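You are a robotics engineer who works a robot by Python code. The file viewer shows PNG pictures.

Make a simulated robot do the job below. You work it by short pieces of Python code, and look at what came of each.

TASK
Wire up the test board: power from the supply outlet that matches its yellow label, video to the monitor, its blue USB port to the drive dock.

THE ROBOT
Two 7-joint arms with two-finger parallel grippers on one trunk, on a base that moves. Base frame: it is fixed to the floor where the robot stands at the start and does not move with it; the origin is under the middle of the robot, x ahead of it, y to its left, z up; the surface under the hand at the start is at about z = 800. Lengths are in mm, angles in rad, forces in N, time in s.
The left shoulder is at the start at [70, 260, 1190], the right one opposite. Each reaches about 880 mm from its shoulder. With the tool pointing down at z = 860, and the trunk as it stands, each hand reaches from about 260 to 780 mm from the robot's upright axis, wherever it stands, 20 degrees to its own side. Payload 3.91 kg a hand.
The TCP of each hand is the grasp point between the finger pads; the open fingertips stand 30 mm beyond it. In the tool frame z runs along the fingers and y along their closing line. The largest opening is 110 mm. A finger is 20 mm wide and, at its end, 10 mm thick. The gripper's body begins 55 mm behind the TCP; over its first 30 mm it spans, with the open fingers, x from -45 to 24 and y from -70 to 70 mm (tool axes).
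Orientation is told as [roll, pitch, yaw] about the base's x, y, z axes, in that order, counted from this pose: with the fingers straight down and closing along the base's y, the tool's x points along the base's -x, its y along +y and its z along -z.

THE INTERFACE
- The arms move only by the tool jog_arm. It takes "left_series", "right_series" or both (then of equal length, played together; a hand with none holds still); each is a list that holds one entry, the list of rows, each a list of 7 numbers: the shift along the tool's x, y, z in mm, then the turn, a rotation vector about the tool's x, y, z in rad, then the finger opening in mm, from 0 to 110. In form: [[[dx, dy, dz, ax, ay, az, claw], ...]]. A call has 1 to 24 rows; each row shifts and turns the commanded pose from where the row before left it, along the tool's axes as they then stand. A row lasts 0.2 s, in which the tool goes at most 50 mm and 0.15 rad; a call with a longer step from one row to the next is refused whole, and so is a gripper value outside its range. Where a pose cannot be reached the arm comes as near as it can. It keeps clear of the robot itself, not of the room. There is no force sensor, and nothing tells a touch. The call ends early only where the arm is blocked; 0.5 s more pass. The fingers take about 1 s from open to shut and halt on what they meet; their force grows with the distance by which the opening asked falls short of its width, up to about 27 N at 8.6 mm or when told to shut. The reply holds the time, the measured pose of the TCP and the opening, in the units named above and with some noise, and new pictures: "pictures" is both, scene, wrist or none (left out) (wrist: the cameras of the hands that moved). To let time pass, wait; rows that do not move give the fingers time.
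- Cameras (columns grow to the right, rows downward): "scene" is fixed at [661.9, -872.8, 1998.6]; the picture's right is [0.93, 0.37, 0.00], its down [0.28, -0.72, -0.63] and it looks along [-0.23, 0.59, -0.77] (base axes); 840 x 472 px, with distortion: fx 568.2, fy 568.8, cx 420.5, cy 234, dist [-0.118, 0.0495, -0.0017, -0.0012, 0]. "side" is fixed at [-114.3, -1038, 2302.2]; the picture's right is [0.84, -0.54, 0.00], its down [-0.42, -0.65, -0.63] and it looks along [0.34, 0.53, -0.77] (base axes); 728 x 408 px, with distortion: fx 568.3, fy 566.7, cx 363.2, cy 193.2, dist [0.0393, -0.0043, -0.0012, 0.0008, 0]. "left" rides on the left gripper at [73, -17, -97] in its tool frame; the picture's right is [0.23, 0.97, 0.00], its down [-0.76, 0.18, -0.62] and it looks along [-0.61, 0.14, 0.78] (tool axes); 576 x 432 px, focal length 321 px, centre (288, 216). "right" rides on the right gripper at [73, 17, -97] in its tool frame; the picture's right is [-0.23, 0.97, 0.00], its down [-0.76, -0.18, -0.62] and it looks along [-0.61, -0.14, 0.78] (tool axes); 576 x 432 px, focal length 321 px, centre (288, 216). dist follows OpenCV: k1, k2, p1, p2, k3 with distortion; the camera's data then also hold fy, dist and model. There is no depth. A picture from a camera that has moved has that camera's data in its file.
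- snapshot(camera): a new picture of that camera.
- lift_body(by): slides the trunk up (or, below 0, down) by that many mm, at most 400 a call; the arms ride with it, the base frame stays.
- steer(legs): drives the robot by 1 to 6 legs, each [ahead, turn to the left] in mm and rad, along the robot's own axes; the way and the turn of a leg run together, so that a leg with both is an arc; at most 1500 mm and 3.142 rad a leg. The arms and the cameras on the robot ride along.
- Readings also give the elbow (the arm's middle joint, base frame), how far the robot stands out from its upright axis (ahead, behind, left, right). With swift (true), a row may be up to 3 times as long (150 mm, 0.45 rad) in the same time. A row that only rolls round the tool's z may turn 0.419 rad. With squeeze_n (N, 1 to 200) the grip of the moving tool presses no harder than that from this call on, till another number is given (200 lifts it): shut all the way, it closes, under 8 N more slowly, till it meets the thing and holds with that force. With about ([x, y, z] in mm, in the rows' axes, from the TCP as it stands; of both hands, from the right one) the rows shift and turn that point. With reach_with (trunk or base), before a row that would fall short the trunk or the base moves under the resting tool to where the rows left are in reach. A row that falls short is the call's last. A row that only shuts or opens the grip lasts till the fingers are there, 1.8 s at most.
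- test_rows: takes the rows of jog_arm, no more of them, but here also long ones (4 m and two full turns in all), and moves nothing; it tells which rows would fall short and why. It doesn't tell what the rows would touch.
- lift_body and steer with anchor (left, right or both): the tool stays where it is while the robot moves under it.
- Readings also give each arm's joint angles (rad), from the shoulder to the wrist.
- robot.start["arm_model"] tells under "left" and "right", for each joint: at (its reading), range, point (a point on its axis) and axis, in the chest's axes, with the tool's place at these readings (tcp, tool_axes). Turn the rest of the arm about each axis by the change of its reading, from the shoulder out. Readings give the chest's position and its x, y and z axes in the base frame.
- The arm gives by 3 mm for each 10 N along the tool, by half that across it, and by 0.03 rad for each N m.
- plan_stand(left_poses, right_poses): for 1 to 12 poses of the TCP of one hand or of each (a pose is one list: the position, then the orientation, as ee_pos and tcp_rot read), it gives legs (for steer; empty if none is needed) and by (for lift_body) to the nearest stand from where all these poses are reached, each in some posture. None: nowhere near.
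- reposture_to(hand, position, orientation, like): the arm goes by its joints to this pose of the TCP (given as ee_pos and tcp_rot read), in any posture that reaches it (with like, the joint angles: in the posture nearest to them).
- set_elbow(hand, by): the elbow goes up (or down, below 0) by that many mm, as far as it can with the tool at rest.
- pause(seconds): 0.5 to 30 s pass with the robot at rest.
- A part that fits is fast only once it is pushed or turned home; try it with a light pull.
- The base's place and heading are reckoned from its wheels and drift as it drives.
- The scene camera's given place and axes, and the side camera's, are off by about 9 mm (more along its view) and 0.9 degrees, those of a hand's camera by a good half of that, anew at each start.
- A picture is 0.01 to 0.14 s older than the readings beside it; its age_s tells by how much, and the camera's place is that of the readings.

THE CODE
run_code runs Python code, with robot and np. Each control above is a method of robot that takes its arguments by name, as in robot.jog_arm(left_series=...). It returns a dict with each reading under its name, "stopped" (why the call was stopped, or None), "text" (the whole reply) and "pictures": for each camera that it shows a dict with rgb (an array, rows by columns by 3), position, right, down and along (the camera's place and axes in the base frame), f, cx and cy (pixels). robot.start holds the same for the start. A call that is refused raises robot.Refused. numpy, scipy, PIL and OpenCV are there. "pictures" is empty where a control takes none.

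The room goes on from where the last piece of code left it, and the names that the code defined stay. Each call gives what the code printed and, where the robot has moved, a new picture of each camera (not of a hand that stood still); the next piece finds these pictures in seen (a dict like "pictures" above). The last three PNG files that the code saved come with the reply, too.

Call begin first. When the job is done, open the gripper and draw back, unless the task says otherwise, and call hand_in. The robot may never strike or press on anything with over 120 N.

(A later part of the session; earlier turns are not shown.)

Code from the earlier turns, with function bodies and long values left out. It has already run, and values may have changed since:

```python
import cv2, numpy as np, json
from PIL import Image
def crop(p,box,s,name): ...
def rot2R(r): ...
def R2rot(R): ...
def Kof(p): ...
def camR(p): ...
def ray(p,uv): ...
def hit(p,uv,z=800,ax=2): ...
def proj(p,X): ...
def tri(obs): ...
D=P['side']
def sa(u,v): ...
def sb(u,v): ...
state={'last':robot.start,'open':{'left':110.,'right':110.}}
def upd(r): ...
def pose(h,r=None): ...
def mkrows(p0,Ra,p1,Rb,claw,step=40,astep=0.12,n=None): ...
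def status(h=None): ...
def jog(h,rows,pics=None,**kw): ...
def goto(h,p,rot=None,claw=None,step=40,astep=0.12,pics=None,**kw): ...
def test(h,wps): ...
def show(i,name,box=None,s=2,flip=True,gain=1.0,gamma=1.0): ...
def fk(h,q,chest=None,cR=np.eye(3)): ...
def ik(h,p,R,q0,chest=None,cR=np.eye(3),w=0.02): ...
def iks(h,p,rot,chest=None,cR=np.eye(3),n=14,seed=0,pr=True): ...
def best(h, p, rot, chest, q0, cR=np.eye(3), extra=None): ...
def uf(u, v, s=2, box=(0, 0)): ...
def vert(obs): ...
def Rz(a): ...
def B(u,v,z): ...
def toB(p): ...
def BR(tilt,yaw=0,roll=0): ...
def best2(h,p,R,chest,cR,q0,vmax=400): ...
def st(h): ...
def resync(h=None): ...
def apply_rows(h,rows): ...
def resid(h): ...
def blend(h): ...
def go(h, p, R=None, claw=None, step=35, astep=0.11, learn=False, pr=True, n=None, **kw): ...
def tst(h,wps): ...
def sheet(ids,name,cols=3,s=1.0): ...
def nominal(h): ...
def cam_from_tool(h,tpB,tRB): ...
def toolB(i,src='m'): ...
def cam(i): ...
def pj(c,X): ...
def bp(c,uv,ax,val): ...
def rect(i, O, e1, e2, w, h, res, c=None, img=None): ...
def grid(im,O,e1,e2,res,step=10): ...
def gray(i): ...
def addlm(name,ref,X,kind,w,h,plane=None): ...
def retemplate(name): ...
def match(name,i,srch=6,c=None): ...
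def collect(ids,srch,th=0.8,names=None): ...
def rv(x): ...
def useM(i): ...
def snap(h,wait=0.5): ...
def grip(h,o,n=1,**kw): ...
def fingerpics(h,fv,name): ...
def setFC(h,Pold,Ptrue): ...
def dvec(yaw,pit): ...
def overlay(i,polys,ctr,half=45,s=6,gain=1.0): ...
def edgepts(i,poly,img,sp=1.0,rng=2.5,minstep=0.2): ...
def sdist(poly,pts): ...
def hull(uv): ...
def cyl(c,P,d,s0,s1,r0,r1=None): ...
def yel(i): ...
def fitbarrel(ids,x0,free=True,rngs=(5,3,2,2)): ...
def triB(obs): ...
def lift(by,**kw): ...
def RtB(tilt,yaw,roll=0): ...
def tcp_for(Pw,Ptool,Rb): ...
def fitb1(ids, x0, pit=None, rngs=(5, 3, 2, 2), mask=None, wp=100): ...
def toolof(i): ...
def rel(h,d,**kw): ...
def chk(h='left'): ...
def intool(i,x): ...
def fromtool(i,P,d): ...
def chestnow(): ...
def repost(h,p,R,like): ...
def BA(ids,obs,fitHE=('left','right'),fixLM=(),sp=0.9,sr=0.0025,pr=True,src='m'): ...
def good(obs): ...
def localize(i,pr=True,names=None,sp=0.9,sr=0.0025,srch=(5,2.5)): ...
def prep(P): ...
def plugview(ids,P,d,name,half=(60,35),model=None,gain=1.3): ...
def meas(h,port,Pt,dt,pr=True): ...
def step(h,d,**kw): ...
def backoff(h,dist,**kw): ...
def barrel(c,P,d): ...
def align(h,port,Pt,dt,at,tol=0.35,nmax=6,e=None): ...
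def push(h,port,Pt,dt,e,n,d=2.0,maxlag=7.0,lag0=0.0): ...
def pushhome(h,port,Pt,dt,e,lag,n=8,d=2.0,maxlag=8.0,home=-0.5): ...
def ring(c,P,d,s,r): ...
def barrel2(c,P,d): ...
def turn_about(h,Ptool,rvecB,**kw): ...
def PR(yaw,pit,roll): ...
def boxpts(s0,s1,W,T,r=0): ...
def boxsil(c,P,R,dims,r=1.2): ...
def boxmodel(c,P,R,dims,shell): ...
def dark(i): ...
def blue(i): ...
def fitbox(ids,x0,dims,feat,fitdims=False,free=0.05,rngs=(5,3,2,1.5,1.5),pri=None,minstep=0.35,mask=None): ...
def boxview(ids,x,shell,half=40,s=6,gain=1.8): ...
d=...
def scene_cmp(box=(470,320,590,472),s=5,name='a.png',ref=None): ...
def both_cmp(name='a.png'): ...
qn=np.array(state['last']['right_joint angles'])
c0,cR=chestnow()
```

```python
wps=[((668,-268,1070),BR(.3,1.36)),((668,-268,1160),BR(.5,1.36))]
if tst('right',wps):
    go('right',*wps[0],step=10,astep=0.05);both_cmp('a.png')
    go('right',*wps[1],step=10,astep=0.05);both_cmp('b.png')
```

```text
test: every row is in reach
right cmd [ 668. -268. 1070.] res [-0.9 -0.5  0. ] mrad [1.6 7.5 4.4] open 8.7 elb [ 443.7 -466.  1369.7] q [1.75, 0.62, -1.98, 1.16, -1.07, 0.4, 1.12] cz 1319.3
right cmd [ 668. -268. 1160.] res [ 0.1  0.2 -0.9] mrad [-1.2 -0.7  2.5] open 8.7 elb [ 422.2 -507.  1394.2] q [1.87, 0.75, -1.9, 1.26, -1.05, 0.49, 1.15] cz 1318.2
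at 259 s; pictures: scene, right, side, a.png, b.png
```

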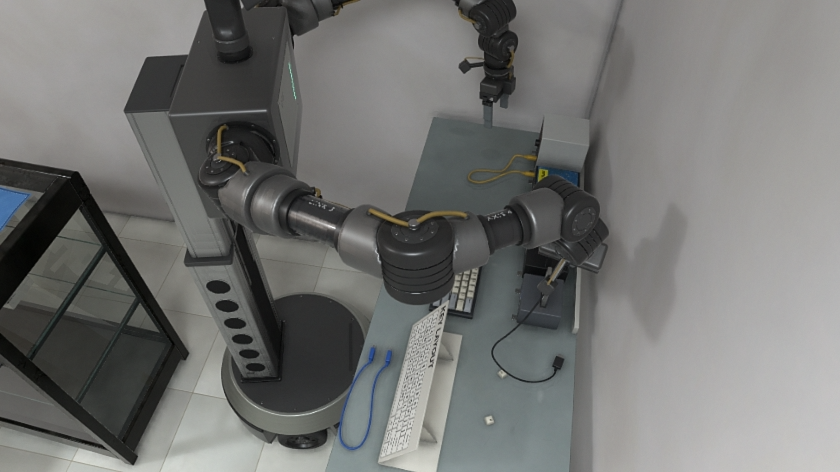

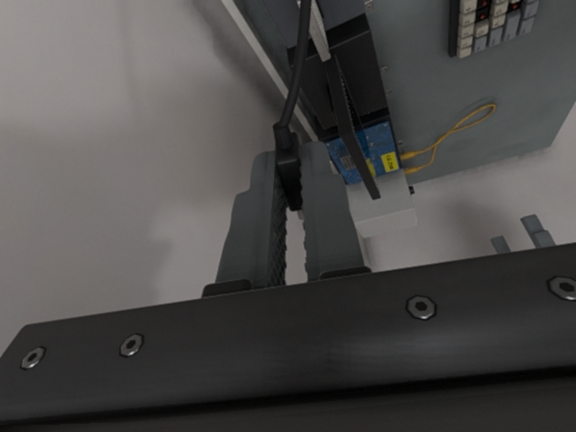

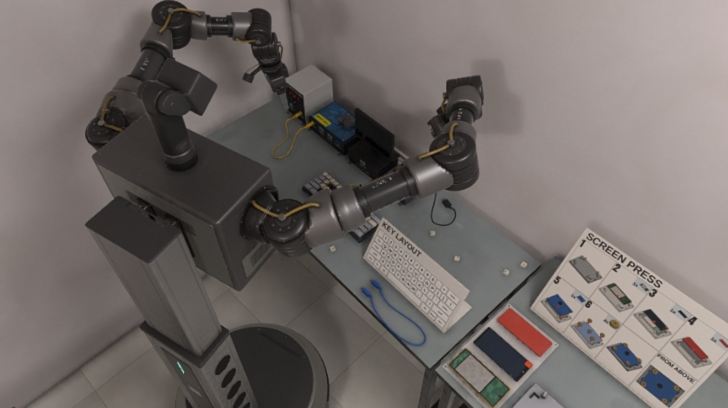

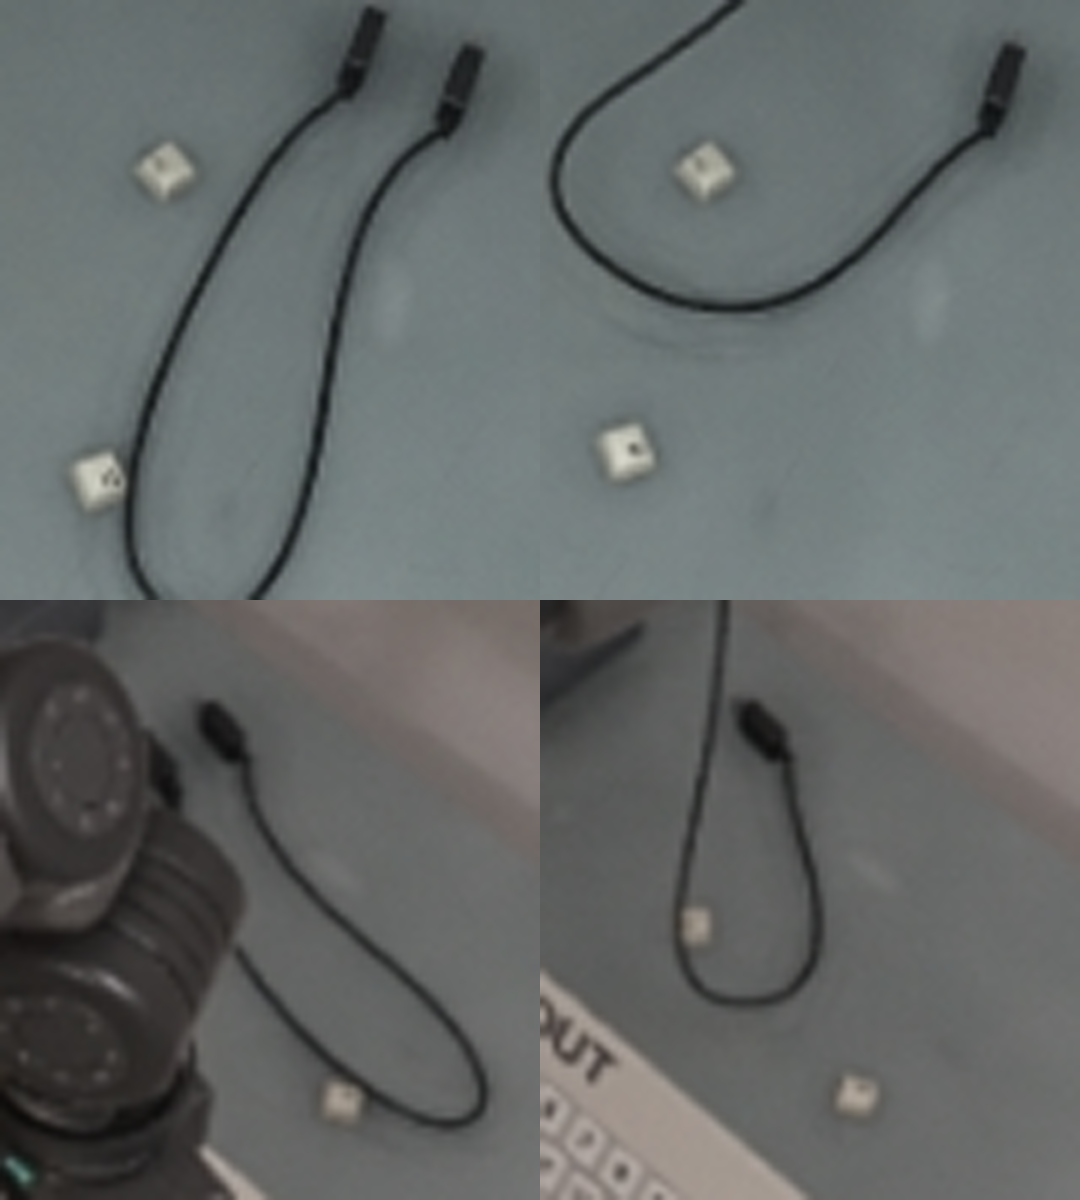

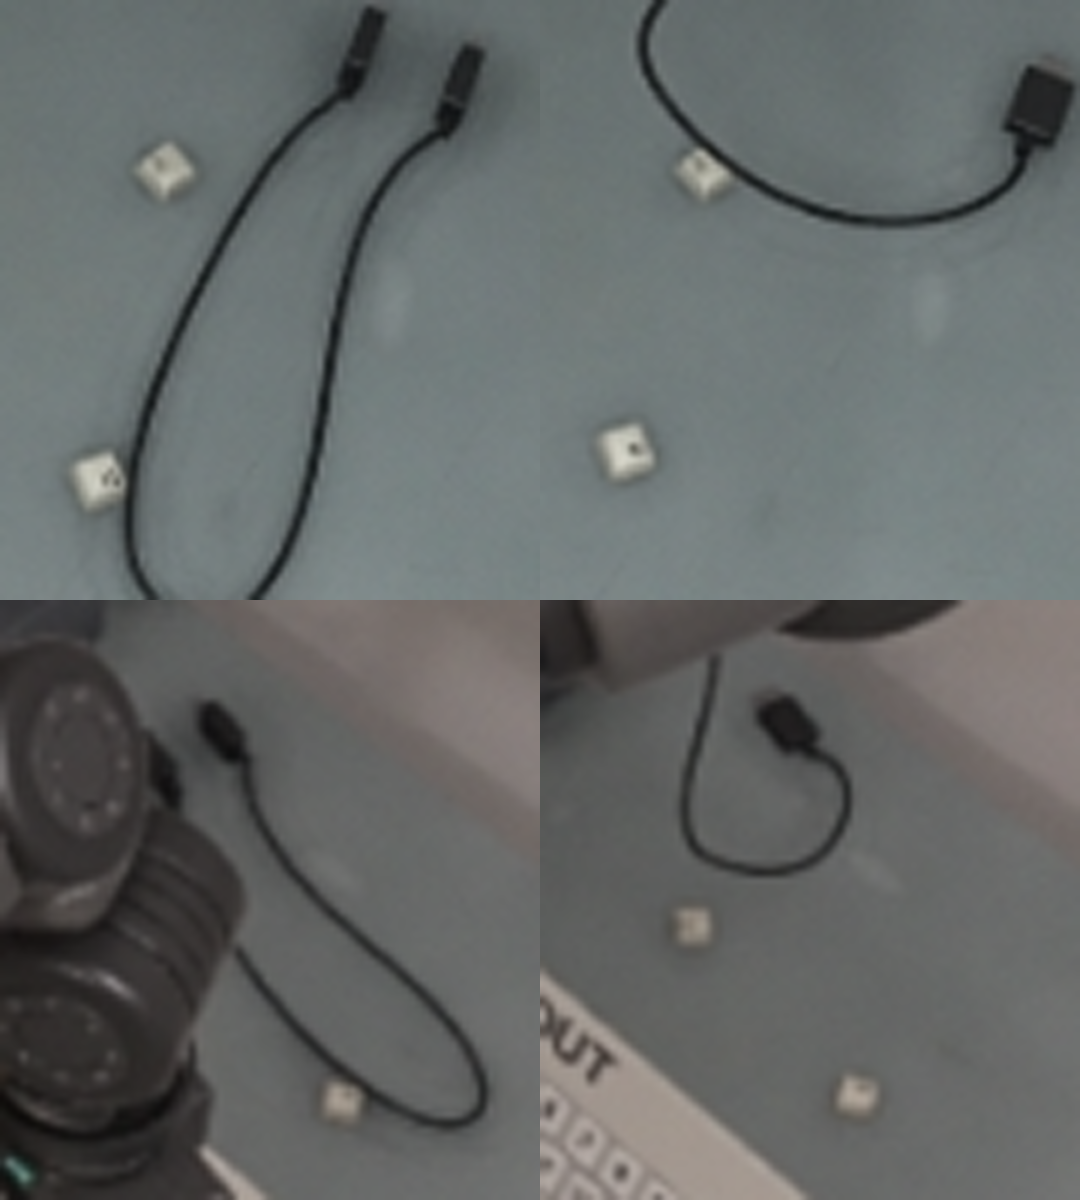

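```python
def wide(name='a.png',b1=(380,130,620,440),b2=(270,60,510,300),s=3):
    s1=robot.snapshot(camera='scene')['pictures']['scene']['rgb'];s2=robot.snapshot(camera='side')['pictures']['side']['rgb']
    a=cv2.resize(np.ascontiguousarray(s1[b1[1]:b1[3],b1[0]:b1[2]]),None,fx=s,fy=s,interpolation=cv2.INTER_CUBIC)
    b=s2[b2[1]:b2[3],b2[0]:b2[2]];b=cv2.resize(np.ascontiguousarray(b),(int(b.shape[1]*a.shape[0]/b.shape[0]),a.shape[0]),interpolation=cv2.INTER_CUBIC)
    Image.fromarray(np.clip(np.hstack([a,b*1.2]),0,255).astype(np.uint8)).save(name)
wps=[((672,-268,1280),BR(.75,1.36)),((668,-268,1400),BR(.95,1.36))]
if tst('right',wps):
    go('right',*wps[0],step=10,astep=0.05);wide('a.png')
    go('right',*wps[1],step=10,astep=0.05);upd(robot.pause(seconds=2));wide('b.png')
```

```text
test: every row is in reach
right cmd [ 672. -268. 1280.] res [ 1.4 -0.8 -0.6] mrad [-4.1  0.1  0.3] open 8.7 elb [ 405.1 -533.4 1430.4] q [1.99, 0.81, -1.79, 1.21, -1.06, 0.65, 1.16] cz 1320.3
right cmd [ 668. -268. 1400.] res [ 0.5 -0.2 -0.6] mrad [-0.9  0.8 -1.2] open 8.7 elb [ 387.9 -532.9 1462.9] q [2.13, 0.8, -1.74, 1.1, -1.07, 0.8, 1.21] cz 1317.1
at 268 s; pictures: scene, right, side, a.png, b.png
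```

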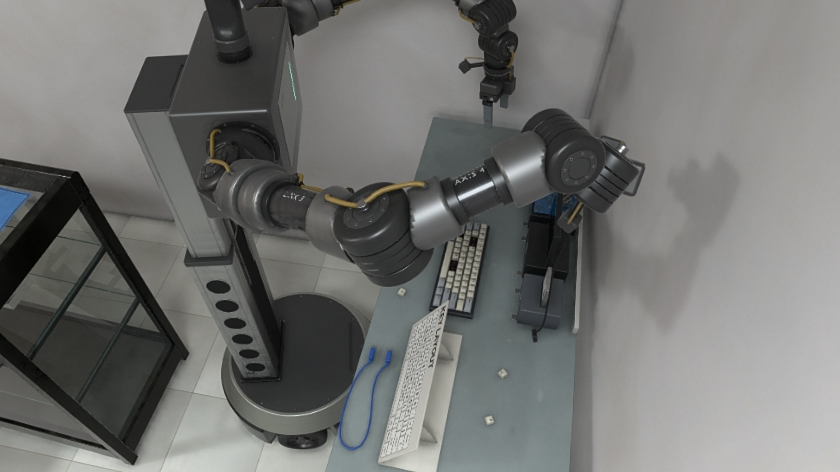

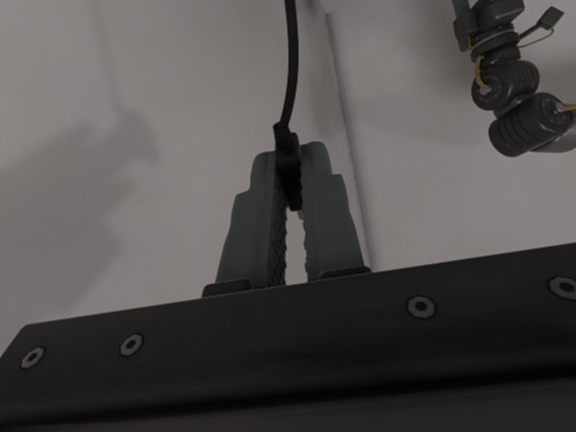

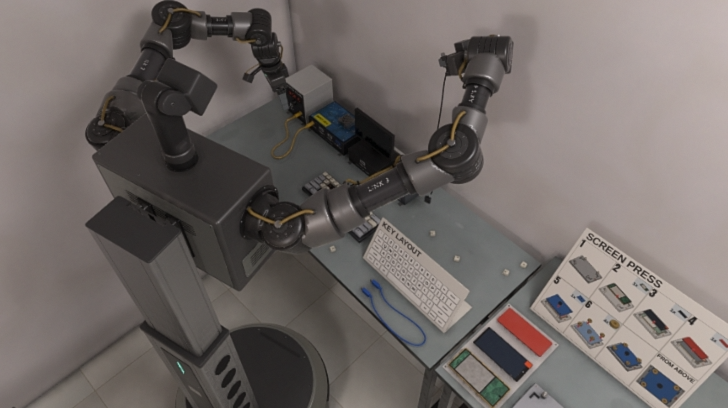

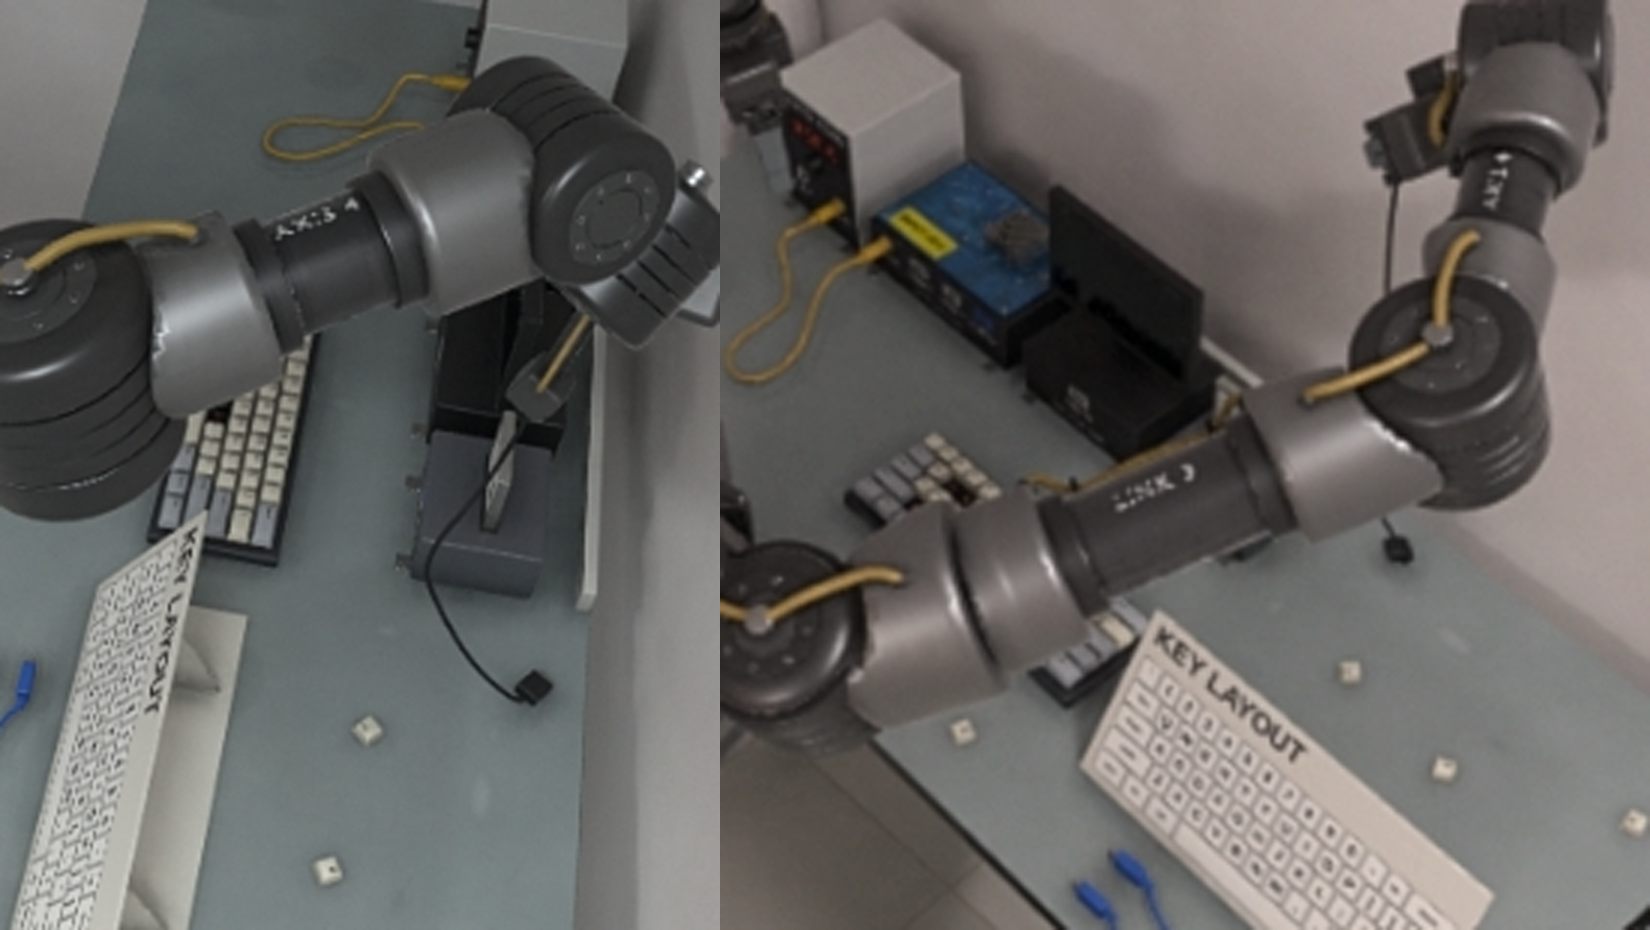

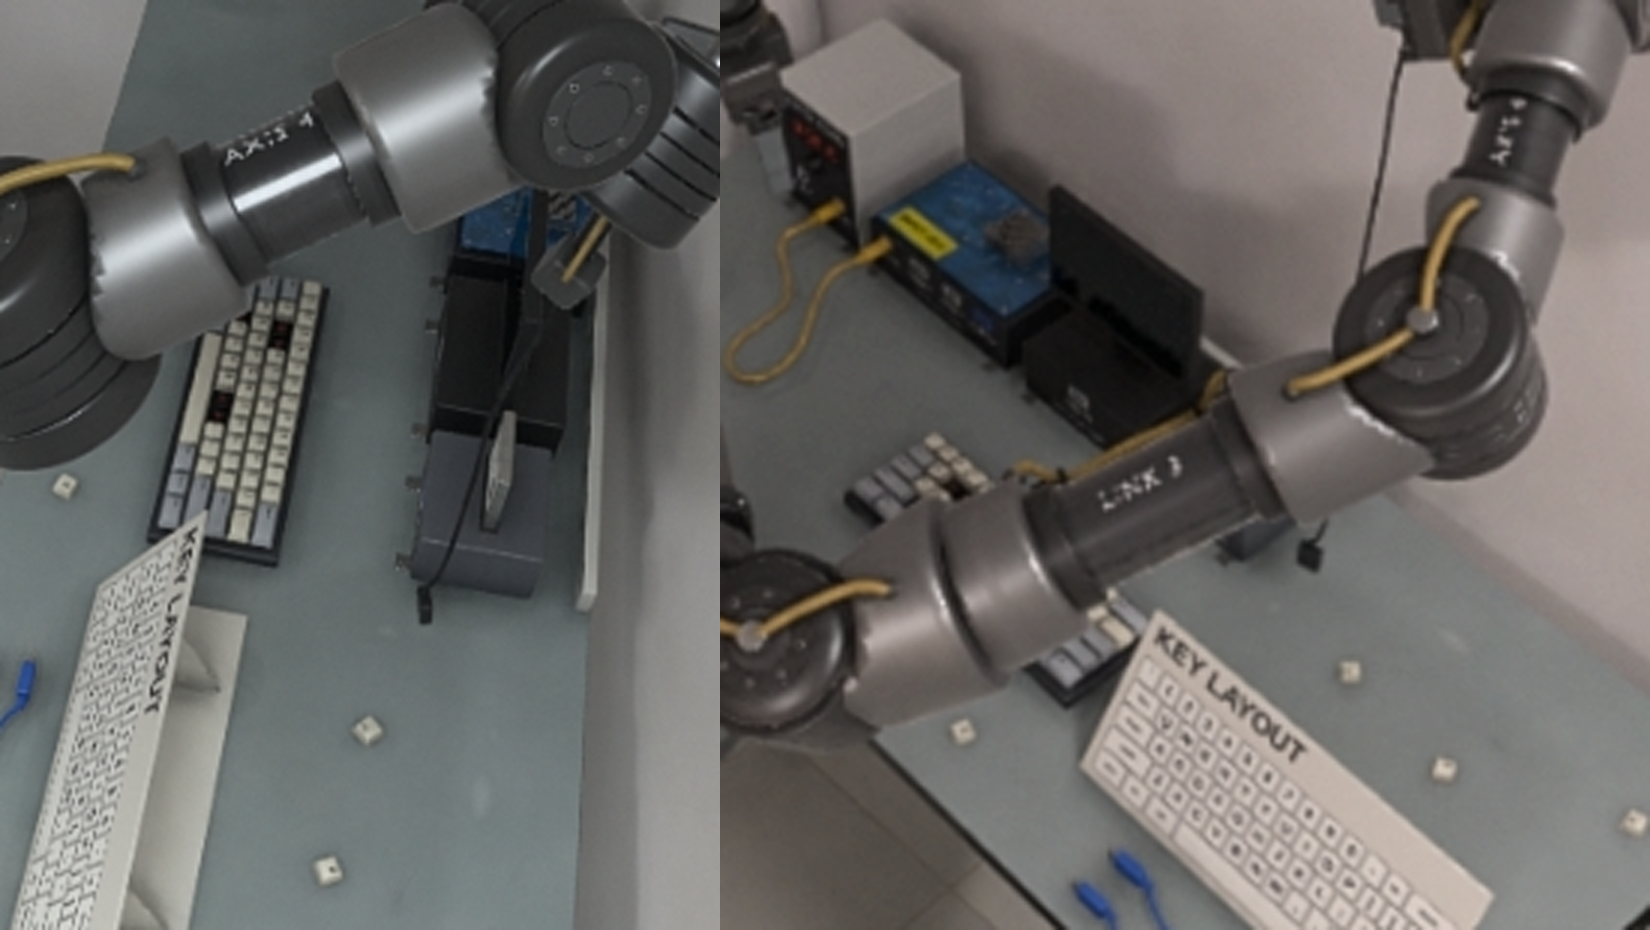

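```python
wps=[((565,-245,1415),BR(.95,1.25)),((560,-20,1415),BR(.95,0.9))]
if tst('right',wps):
    for p,R in wps: go('right',p,R,step=14,astep=0.05)
wps=[((440,240,1120),BR(0.2,-1.3))]
if tst('left',wps):
    go('left',*wps[0])
print(state['last']['stands out'])
```

```text
test: every row is in reach
right cmd [ 565. -245. 1415.] res [0.5 2.  0.5] mrad [-1.7 -1.9 -0.3] open 8.7 elb [ 350.6 -600.2 1441.5] q [2.14, 1.0, -1.5, 1.71, -1.05, 0.48, 1.69] cz 1316.8
right cmd [ 560.  -20. 1415.] res [-0.5  2.3  0.8] mrad [ 1.5  0.3 -0.4] open 8.7 elb [ 405.4 -410.9 1508.2] q [2.13, 0.45, -1.52, 1.67, -1.06, -0.07, 2.31] cz 1318.0
test: every row is in reach
left cmd [ 440.  240. 1120.] res [ 0.8 -0.1  0.8] mrad [ 3.2 -0.1 -2.8] open 89.7 elb [ 201.9  371.9 1425.8] q [1.93, 0.48, -2.03, 1.51, -1.12, 0.43, 1.04] cz 1318.1
[662.0, 284.0, 494.0, 464.0]
at 281 s; pictures: scene, right, left, side
```

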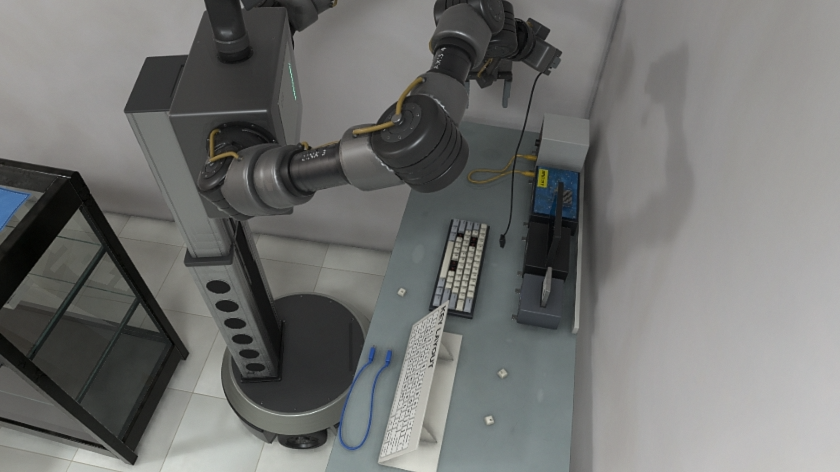

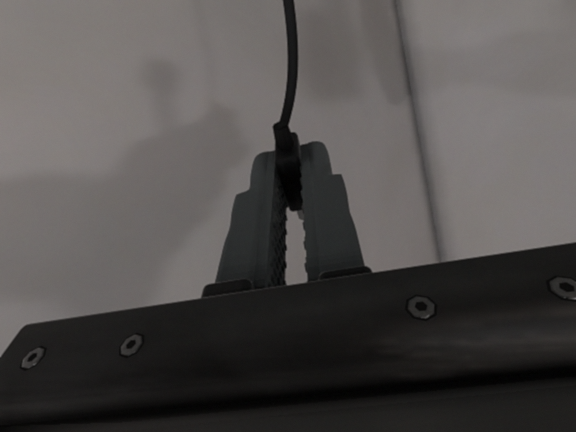

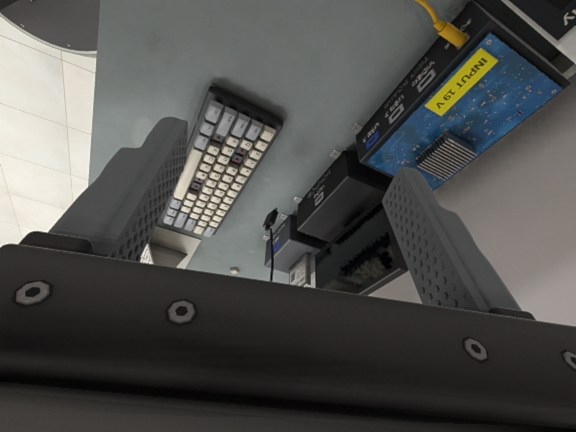

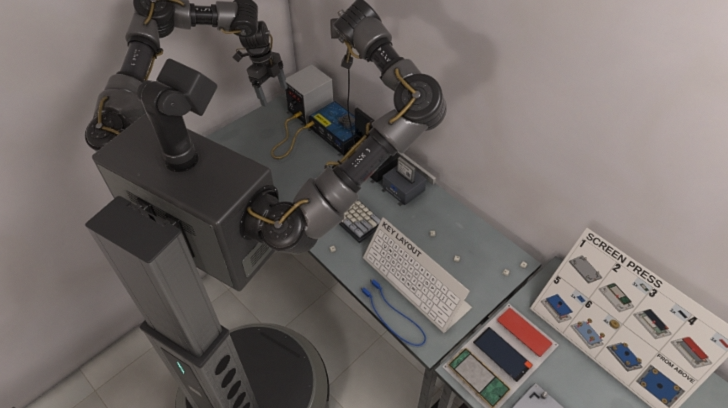

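```python
upd(robot.set_elbow(hand='left',by=50));st('left')
e=toB(state['last']['left_elbow']);bpos=toB(np.r_[state['last']['robot x, y, heading'][:2],0])
e2=Rz(0.24)@(e-bpos)+bpos;print(e2)
if e2[1]<410:
    upd(robot.steer(legs=[[0,0.24]],anchor='right'));status();resync();st('left');st('right')
```

```text
left B [ 440.5  238.9 1120.5] rpy [0.002, -0.198, -1.303] open 89.7 elbowB [ 199.9  349.  1474.5] q [2.08, 0.41, -2.35, 1.57, -0.81, 0.55, 1.18] chestz 1319.1 t 285.0
[  76.4  397.  1474.5]
left pos [ 276.6  397.5 1120. ] rot [0.0, -0.197, -0.894] open 89.7 elbow [9.9, 400.8, 1468.3] q [2.077, 0.403, -2.356, 1.566, -0.796, 0.548, 1.192]
right pos [ 553.7   72.8 1416.8] rot [0.007, -0.949, 1.057] open 8.7 elbow [513.0, -330.5, 1498.6] q [2.222, 0.75, -1.541, 1.916, -1.223, -0.108, 2.464]
t 288.2 stopped None chest [-40.0, -147.1, 1318.9] base [-38.8, -142.7, 0.7]
left B [ 338.1  346.7 1120. ] rpy [0.0, -0.197, -1.059] open 89.7 elbowB [  75.6  393.7 1468.3] q [2.08, 0.4, -2.36, 1.57, -0.8, 0.55, 1.19] chestz 1318.9 t 288.2
right B [ 558.1  -19.1 1416.8] rpy [0.007, -0.949, 0.892] open 8.7 elbowB [ 451.7 -410.3 1498.6] q [2.22, 0.75, -1.54, 1.92, -1.22, -0.11, 2.46] chestz 1318.9 t 288.2
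at 288 s; pictures: scene, left, side
```

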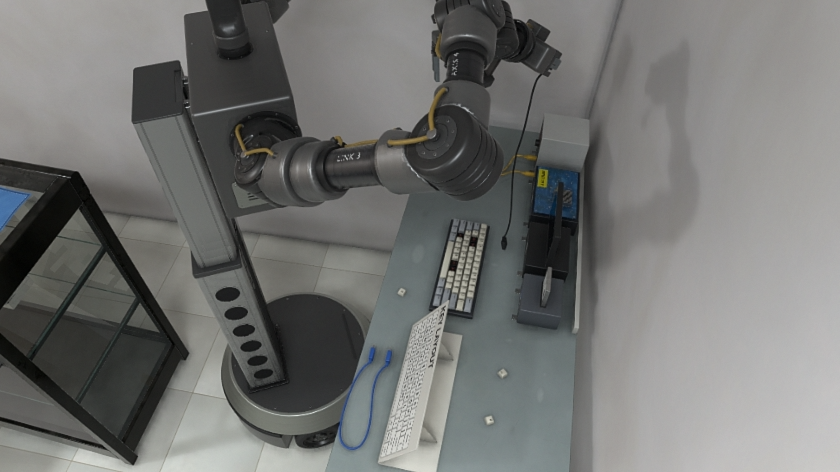

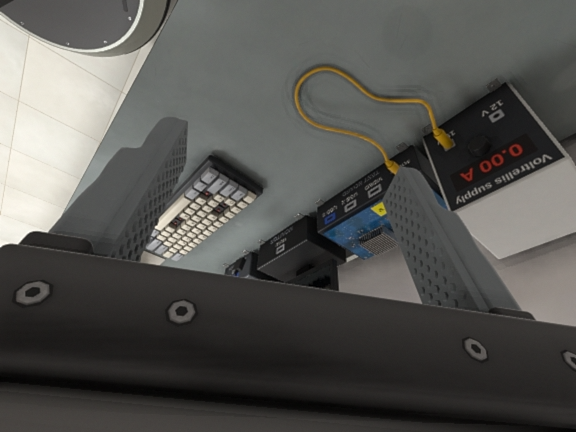

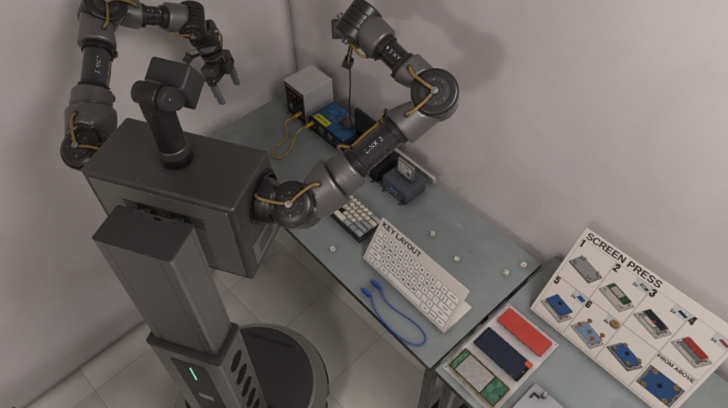

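```python
wps=[((545,165,1410),BR(.95,0.9)),((545,165,1355),BR(.9,0.9))]
if tst('right',wps):
    for p,R in wps: go('right',p,R,step=12,astep=0.05)
upd(robot.pause(seconds=3));i=snap('left');localize(i,srch=(10,4,2.5));show(i,'a.png',box=(100,100,450,400),s=4,gain=1.3)
print(tri([(robot.snapshot(camera='scene')['pictures']['scene'],(0,0))]*1+[(D,(0,0))]) if False else '')
```

```text
test: every row is in reach
right cmd [ 545.  165. 1410.] res [ 1.3 -0.3 -2. ] mrad [ 2.2  2.7 -8.1] open 8.7 elb [ 440.2 -233.5 1514.4] q [2.13, 0.28, -1.58, 1.47, -1.14, -0.2, 2.44] cz 1319.1
right cmd [ 545.  165. 1355.] res [ 2.6 -1.3  0. ] mrad [-0.8 -4.2 -6.7] open 8.7 elb [ 448.9 -228.6 1493.2] q [2.06, 0.29, -1.62, 1.53, -1.12, -0.25, 2.48] cz 1318.2
 loc 108 left ['p12', 'pv', 'pu2', 't12'] maxerr 0.12 d [ 1.5 -2.  -0.2] [-2.8 -2.9 -3.6]
at 300 s; pictures: scene, right, side, a.png
```

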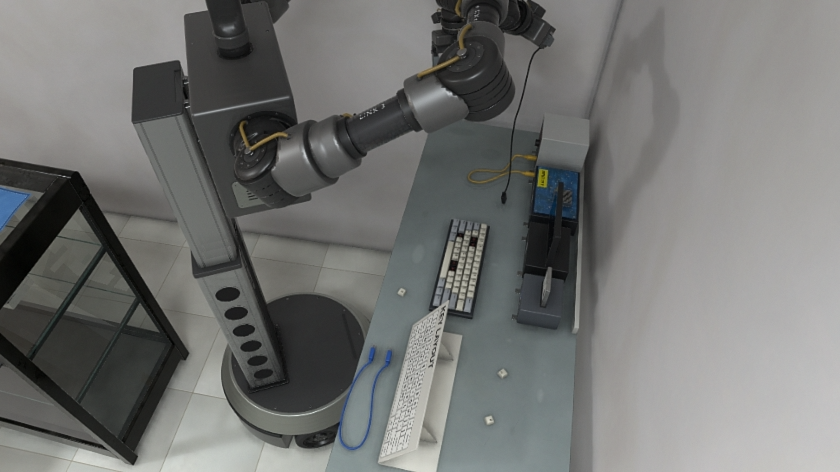

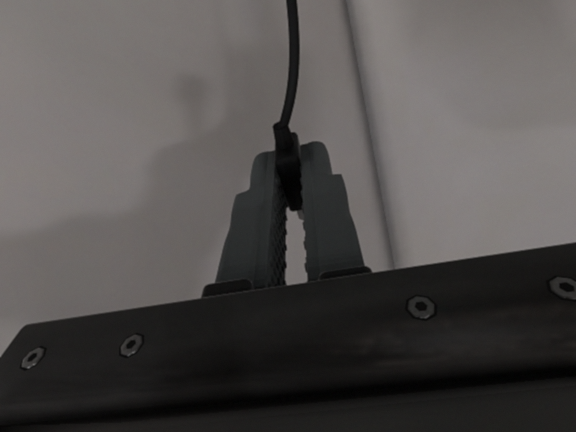

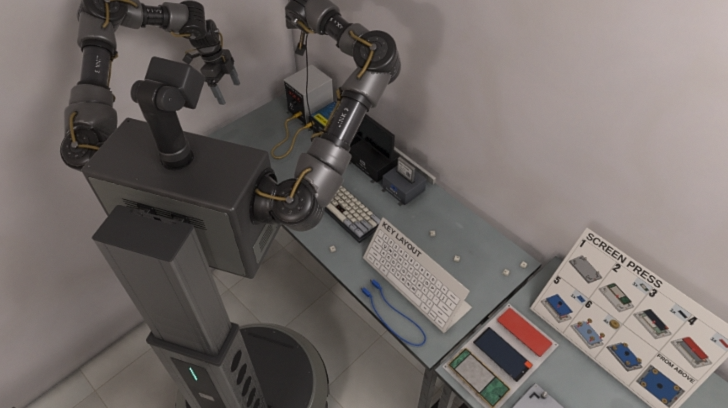

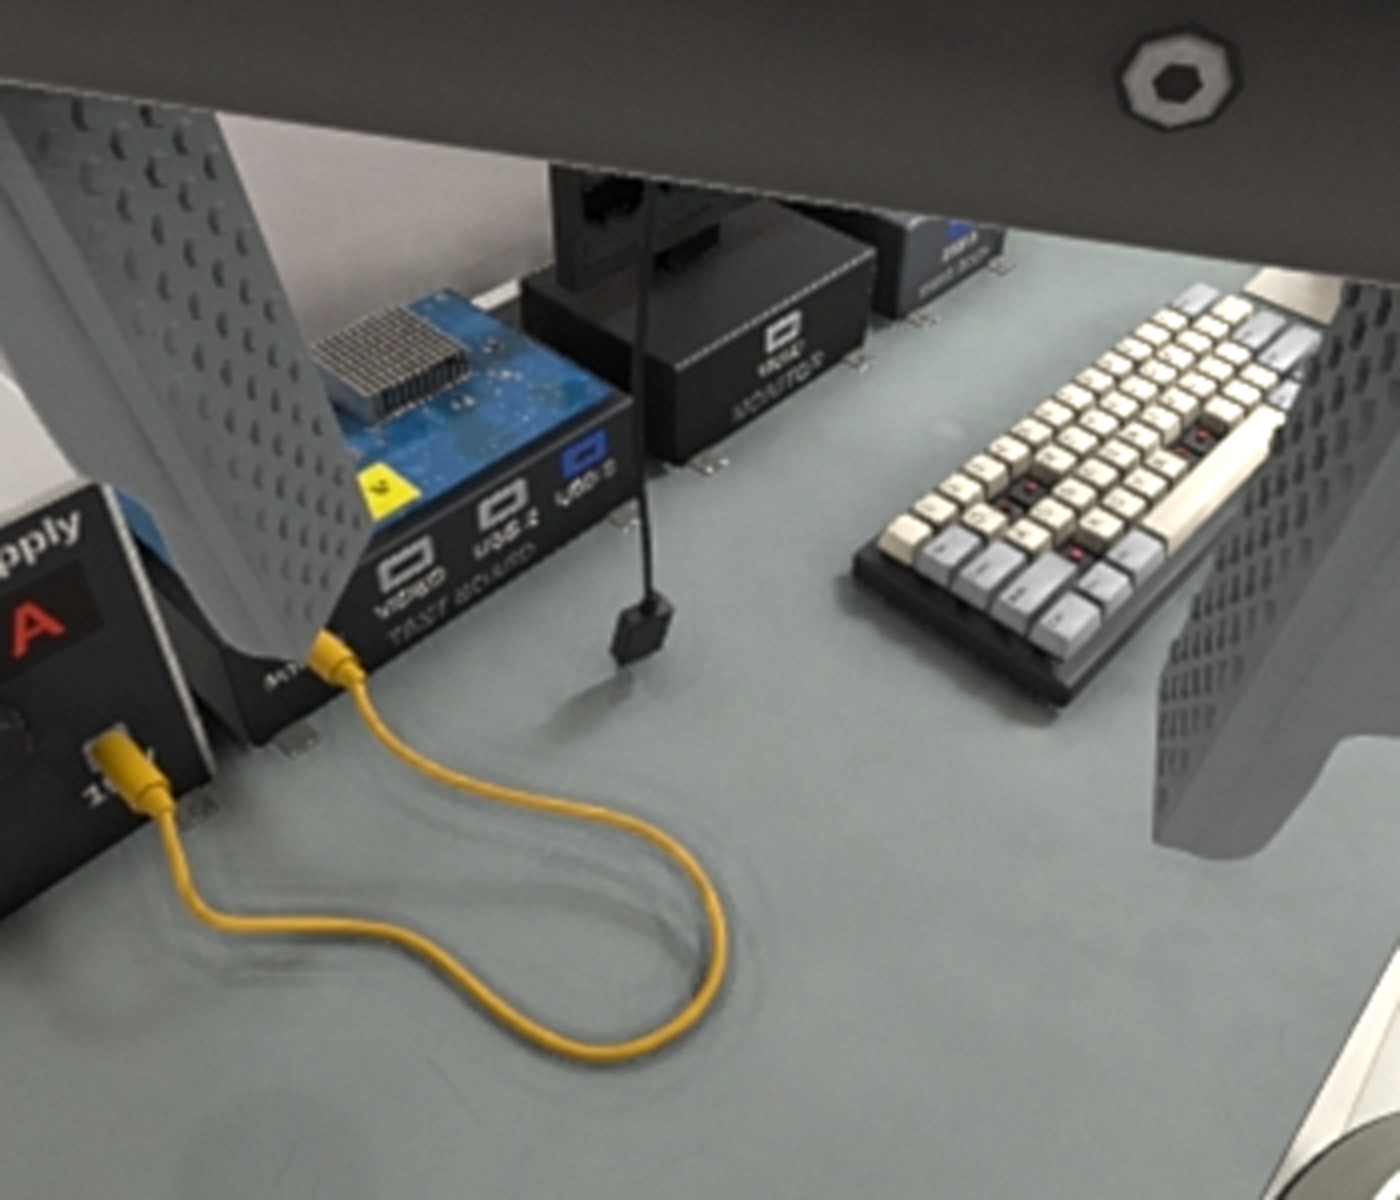

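```python
def lookL(name='a.png'):
    i=snap('left');localize(i,srch=(6,2.5),pr=False);show(i,name,box=(100,100,500,432),s=3,gain=1.3);return i
go('right',(545,150,1335),BR(.9,0.9),step=6,astep=0.05)
go('right',(505,140,1280),BR(.8,0.9),step=8,astep=0.05);lookL('a.png')
go('right',(440,135,1180),BR(.6,0.9),step=10,astep=0.05);lookL('b.png')
```

```text
right cmd [ 545.  150. 1335.] res [ 2.  -0.7 -0.7] mrad [ 0.4 -4.3 -7.9] open 8.7 elb [ 460.4 -242.8 1480.7] q [2.03, 0.34, -1.63, 1.62, -1.11, -0.29, 2.5] cz 1318.2
right cmd [ 505.  140. 1280.] res [ 3.8 -0.7  0.7] mrad [-0.9 -2.8 -2.9] open 8.7 elb [ 464.1 -230.8 1472.2] q [2.0, 0.32, -1.65, 1.75, -1.18, -0.3, 2.64] cz 1318.1
right cmd [ 440.  135. 1180.] res [ 2.2 -1.5 -0.4] mrad [ 2.1 -0.6 -3.4] open 8.7 elb [ 463.4 -183.8 1433.2] q [1.89, 0.21, -1.7, 1.85, -1.25, -0.29, 2.85] cz 1318.5
at 310 s; pictures: scene, right, side, a.png, b.png
```

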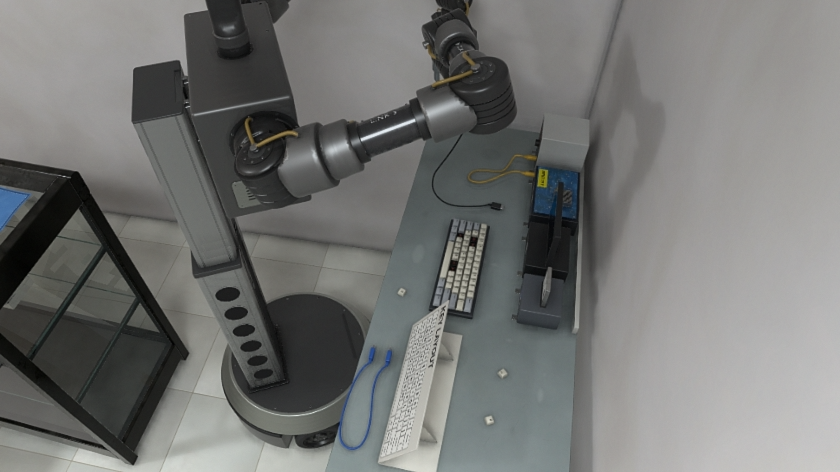

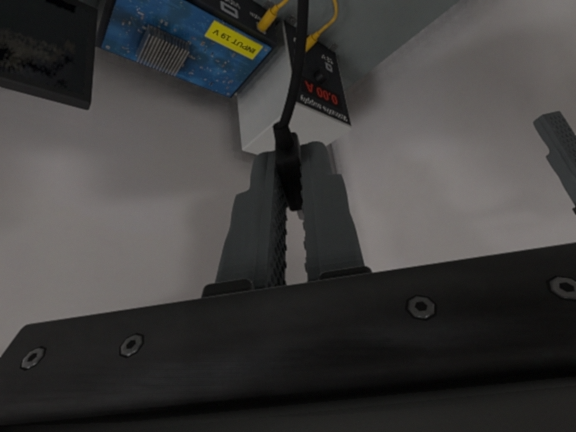

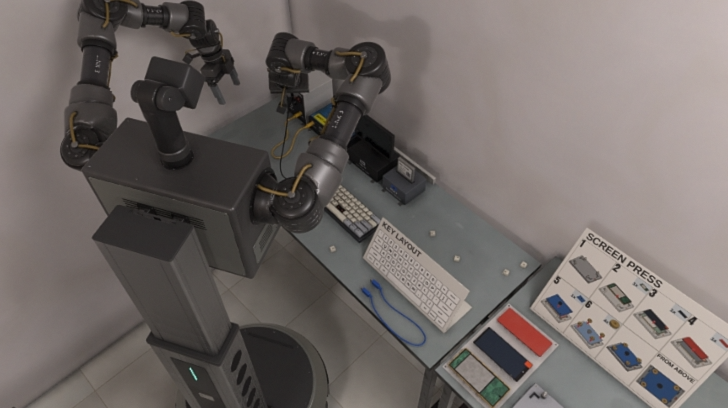

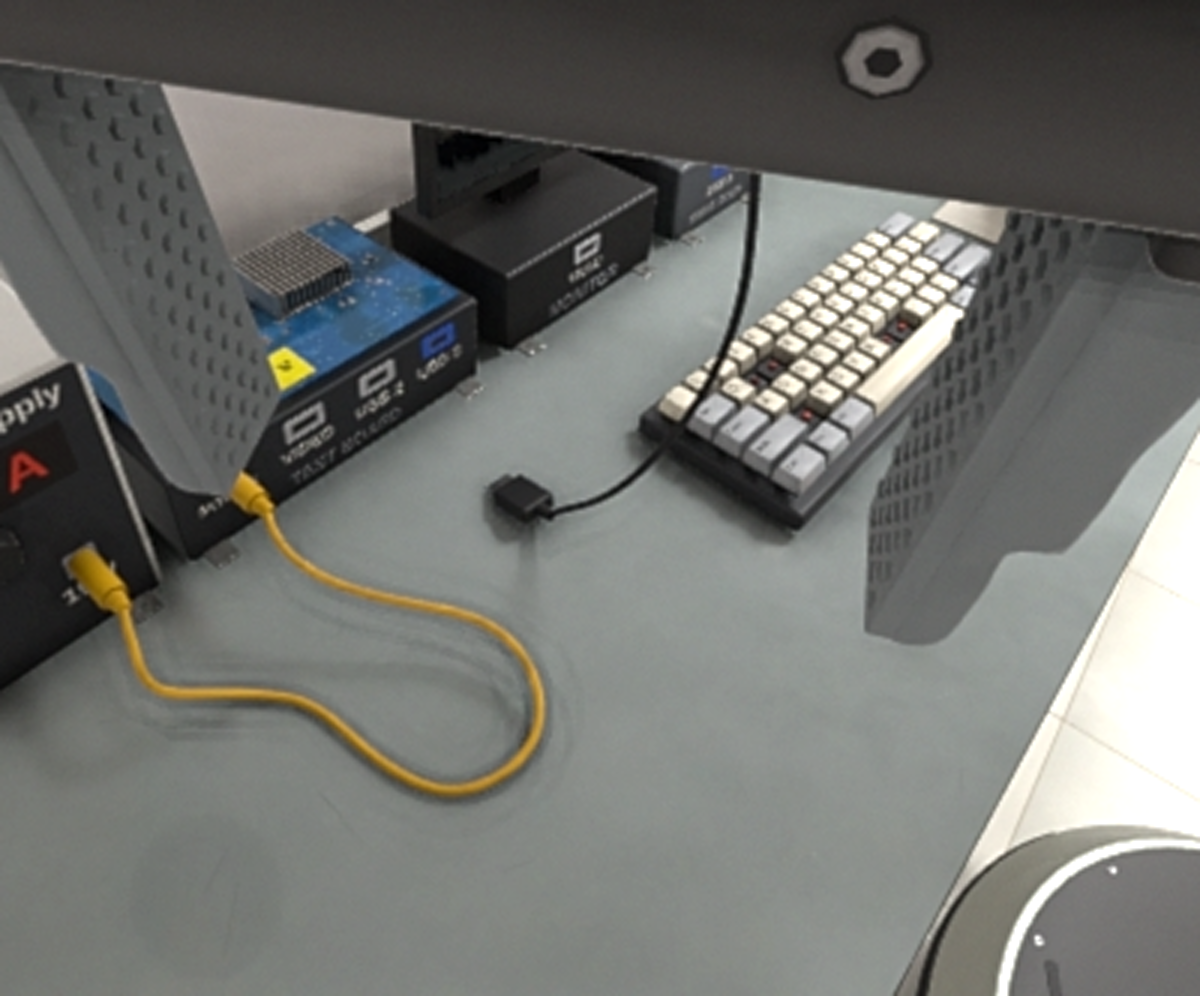

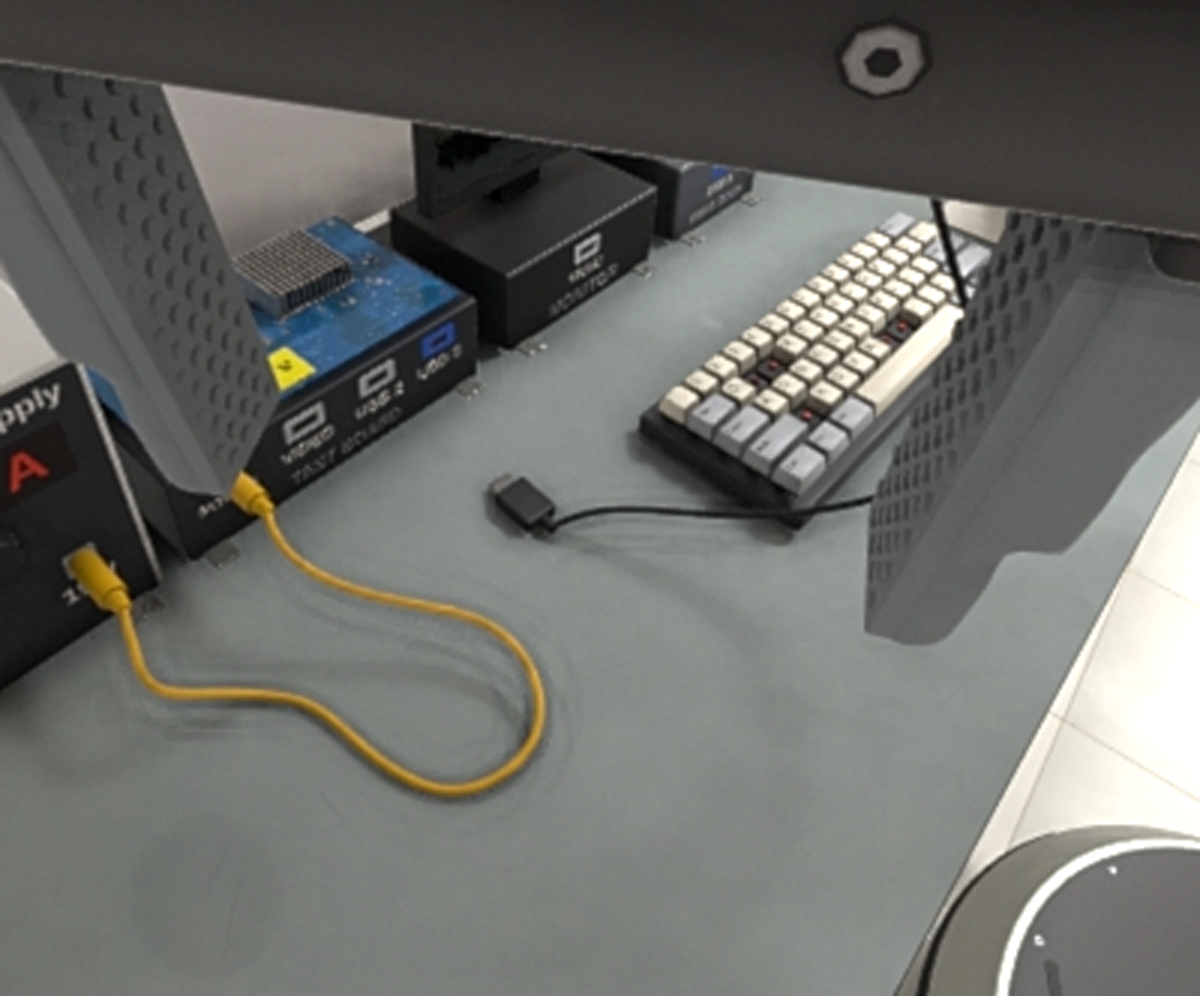

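```python
wps=[((440,40,1130),BR(.5,1.0)),((440,-60,1080),BR(.4,1.05))]
if tst('right',wps):
    for p,R in wps: go('right',p,R,step=12,astep=0.05)
    lookL('a.png')
```

```text
test: every row is in reach
right cmd [ 440.   40. 1130.] res [ 2.4 -1.3 -1.8] mrad [-3.9 -0.6 -3.4] open 8.7 elb [ 493.7 -264.6 1405.6] q [1.83, 0.43, -1.74, 2.1, -1.22, -0.3, 2.76] cz 1320.0
right cmd [ 440.  -60. 1080.] res [ 2.2 -1.1 -0.4] mrad [ 2.1 -4.4 -0.2] open 8.7 elb [ 506.3 -352.8 1372. ] q [1.76, 0.67, -1.8, 2.29, -1.2, -0.32, 2.63] cz 1320.1
at 316 s; pictures: scene, right, side, a.png
```

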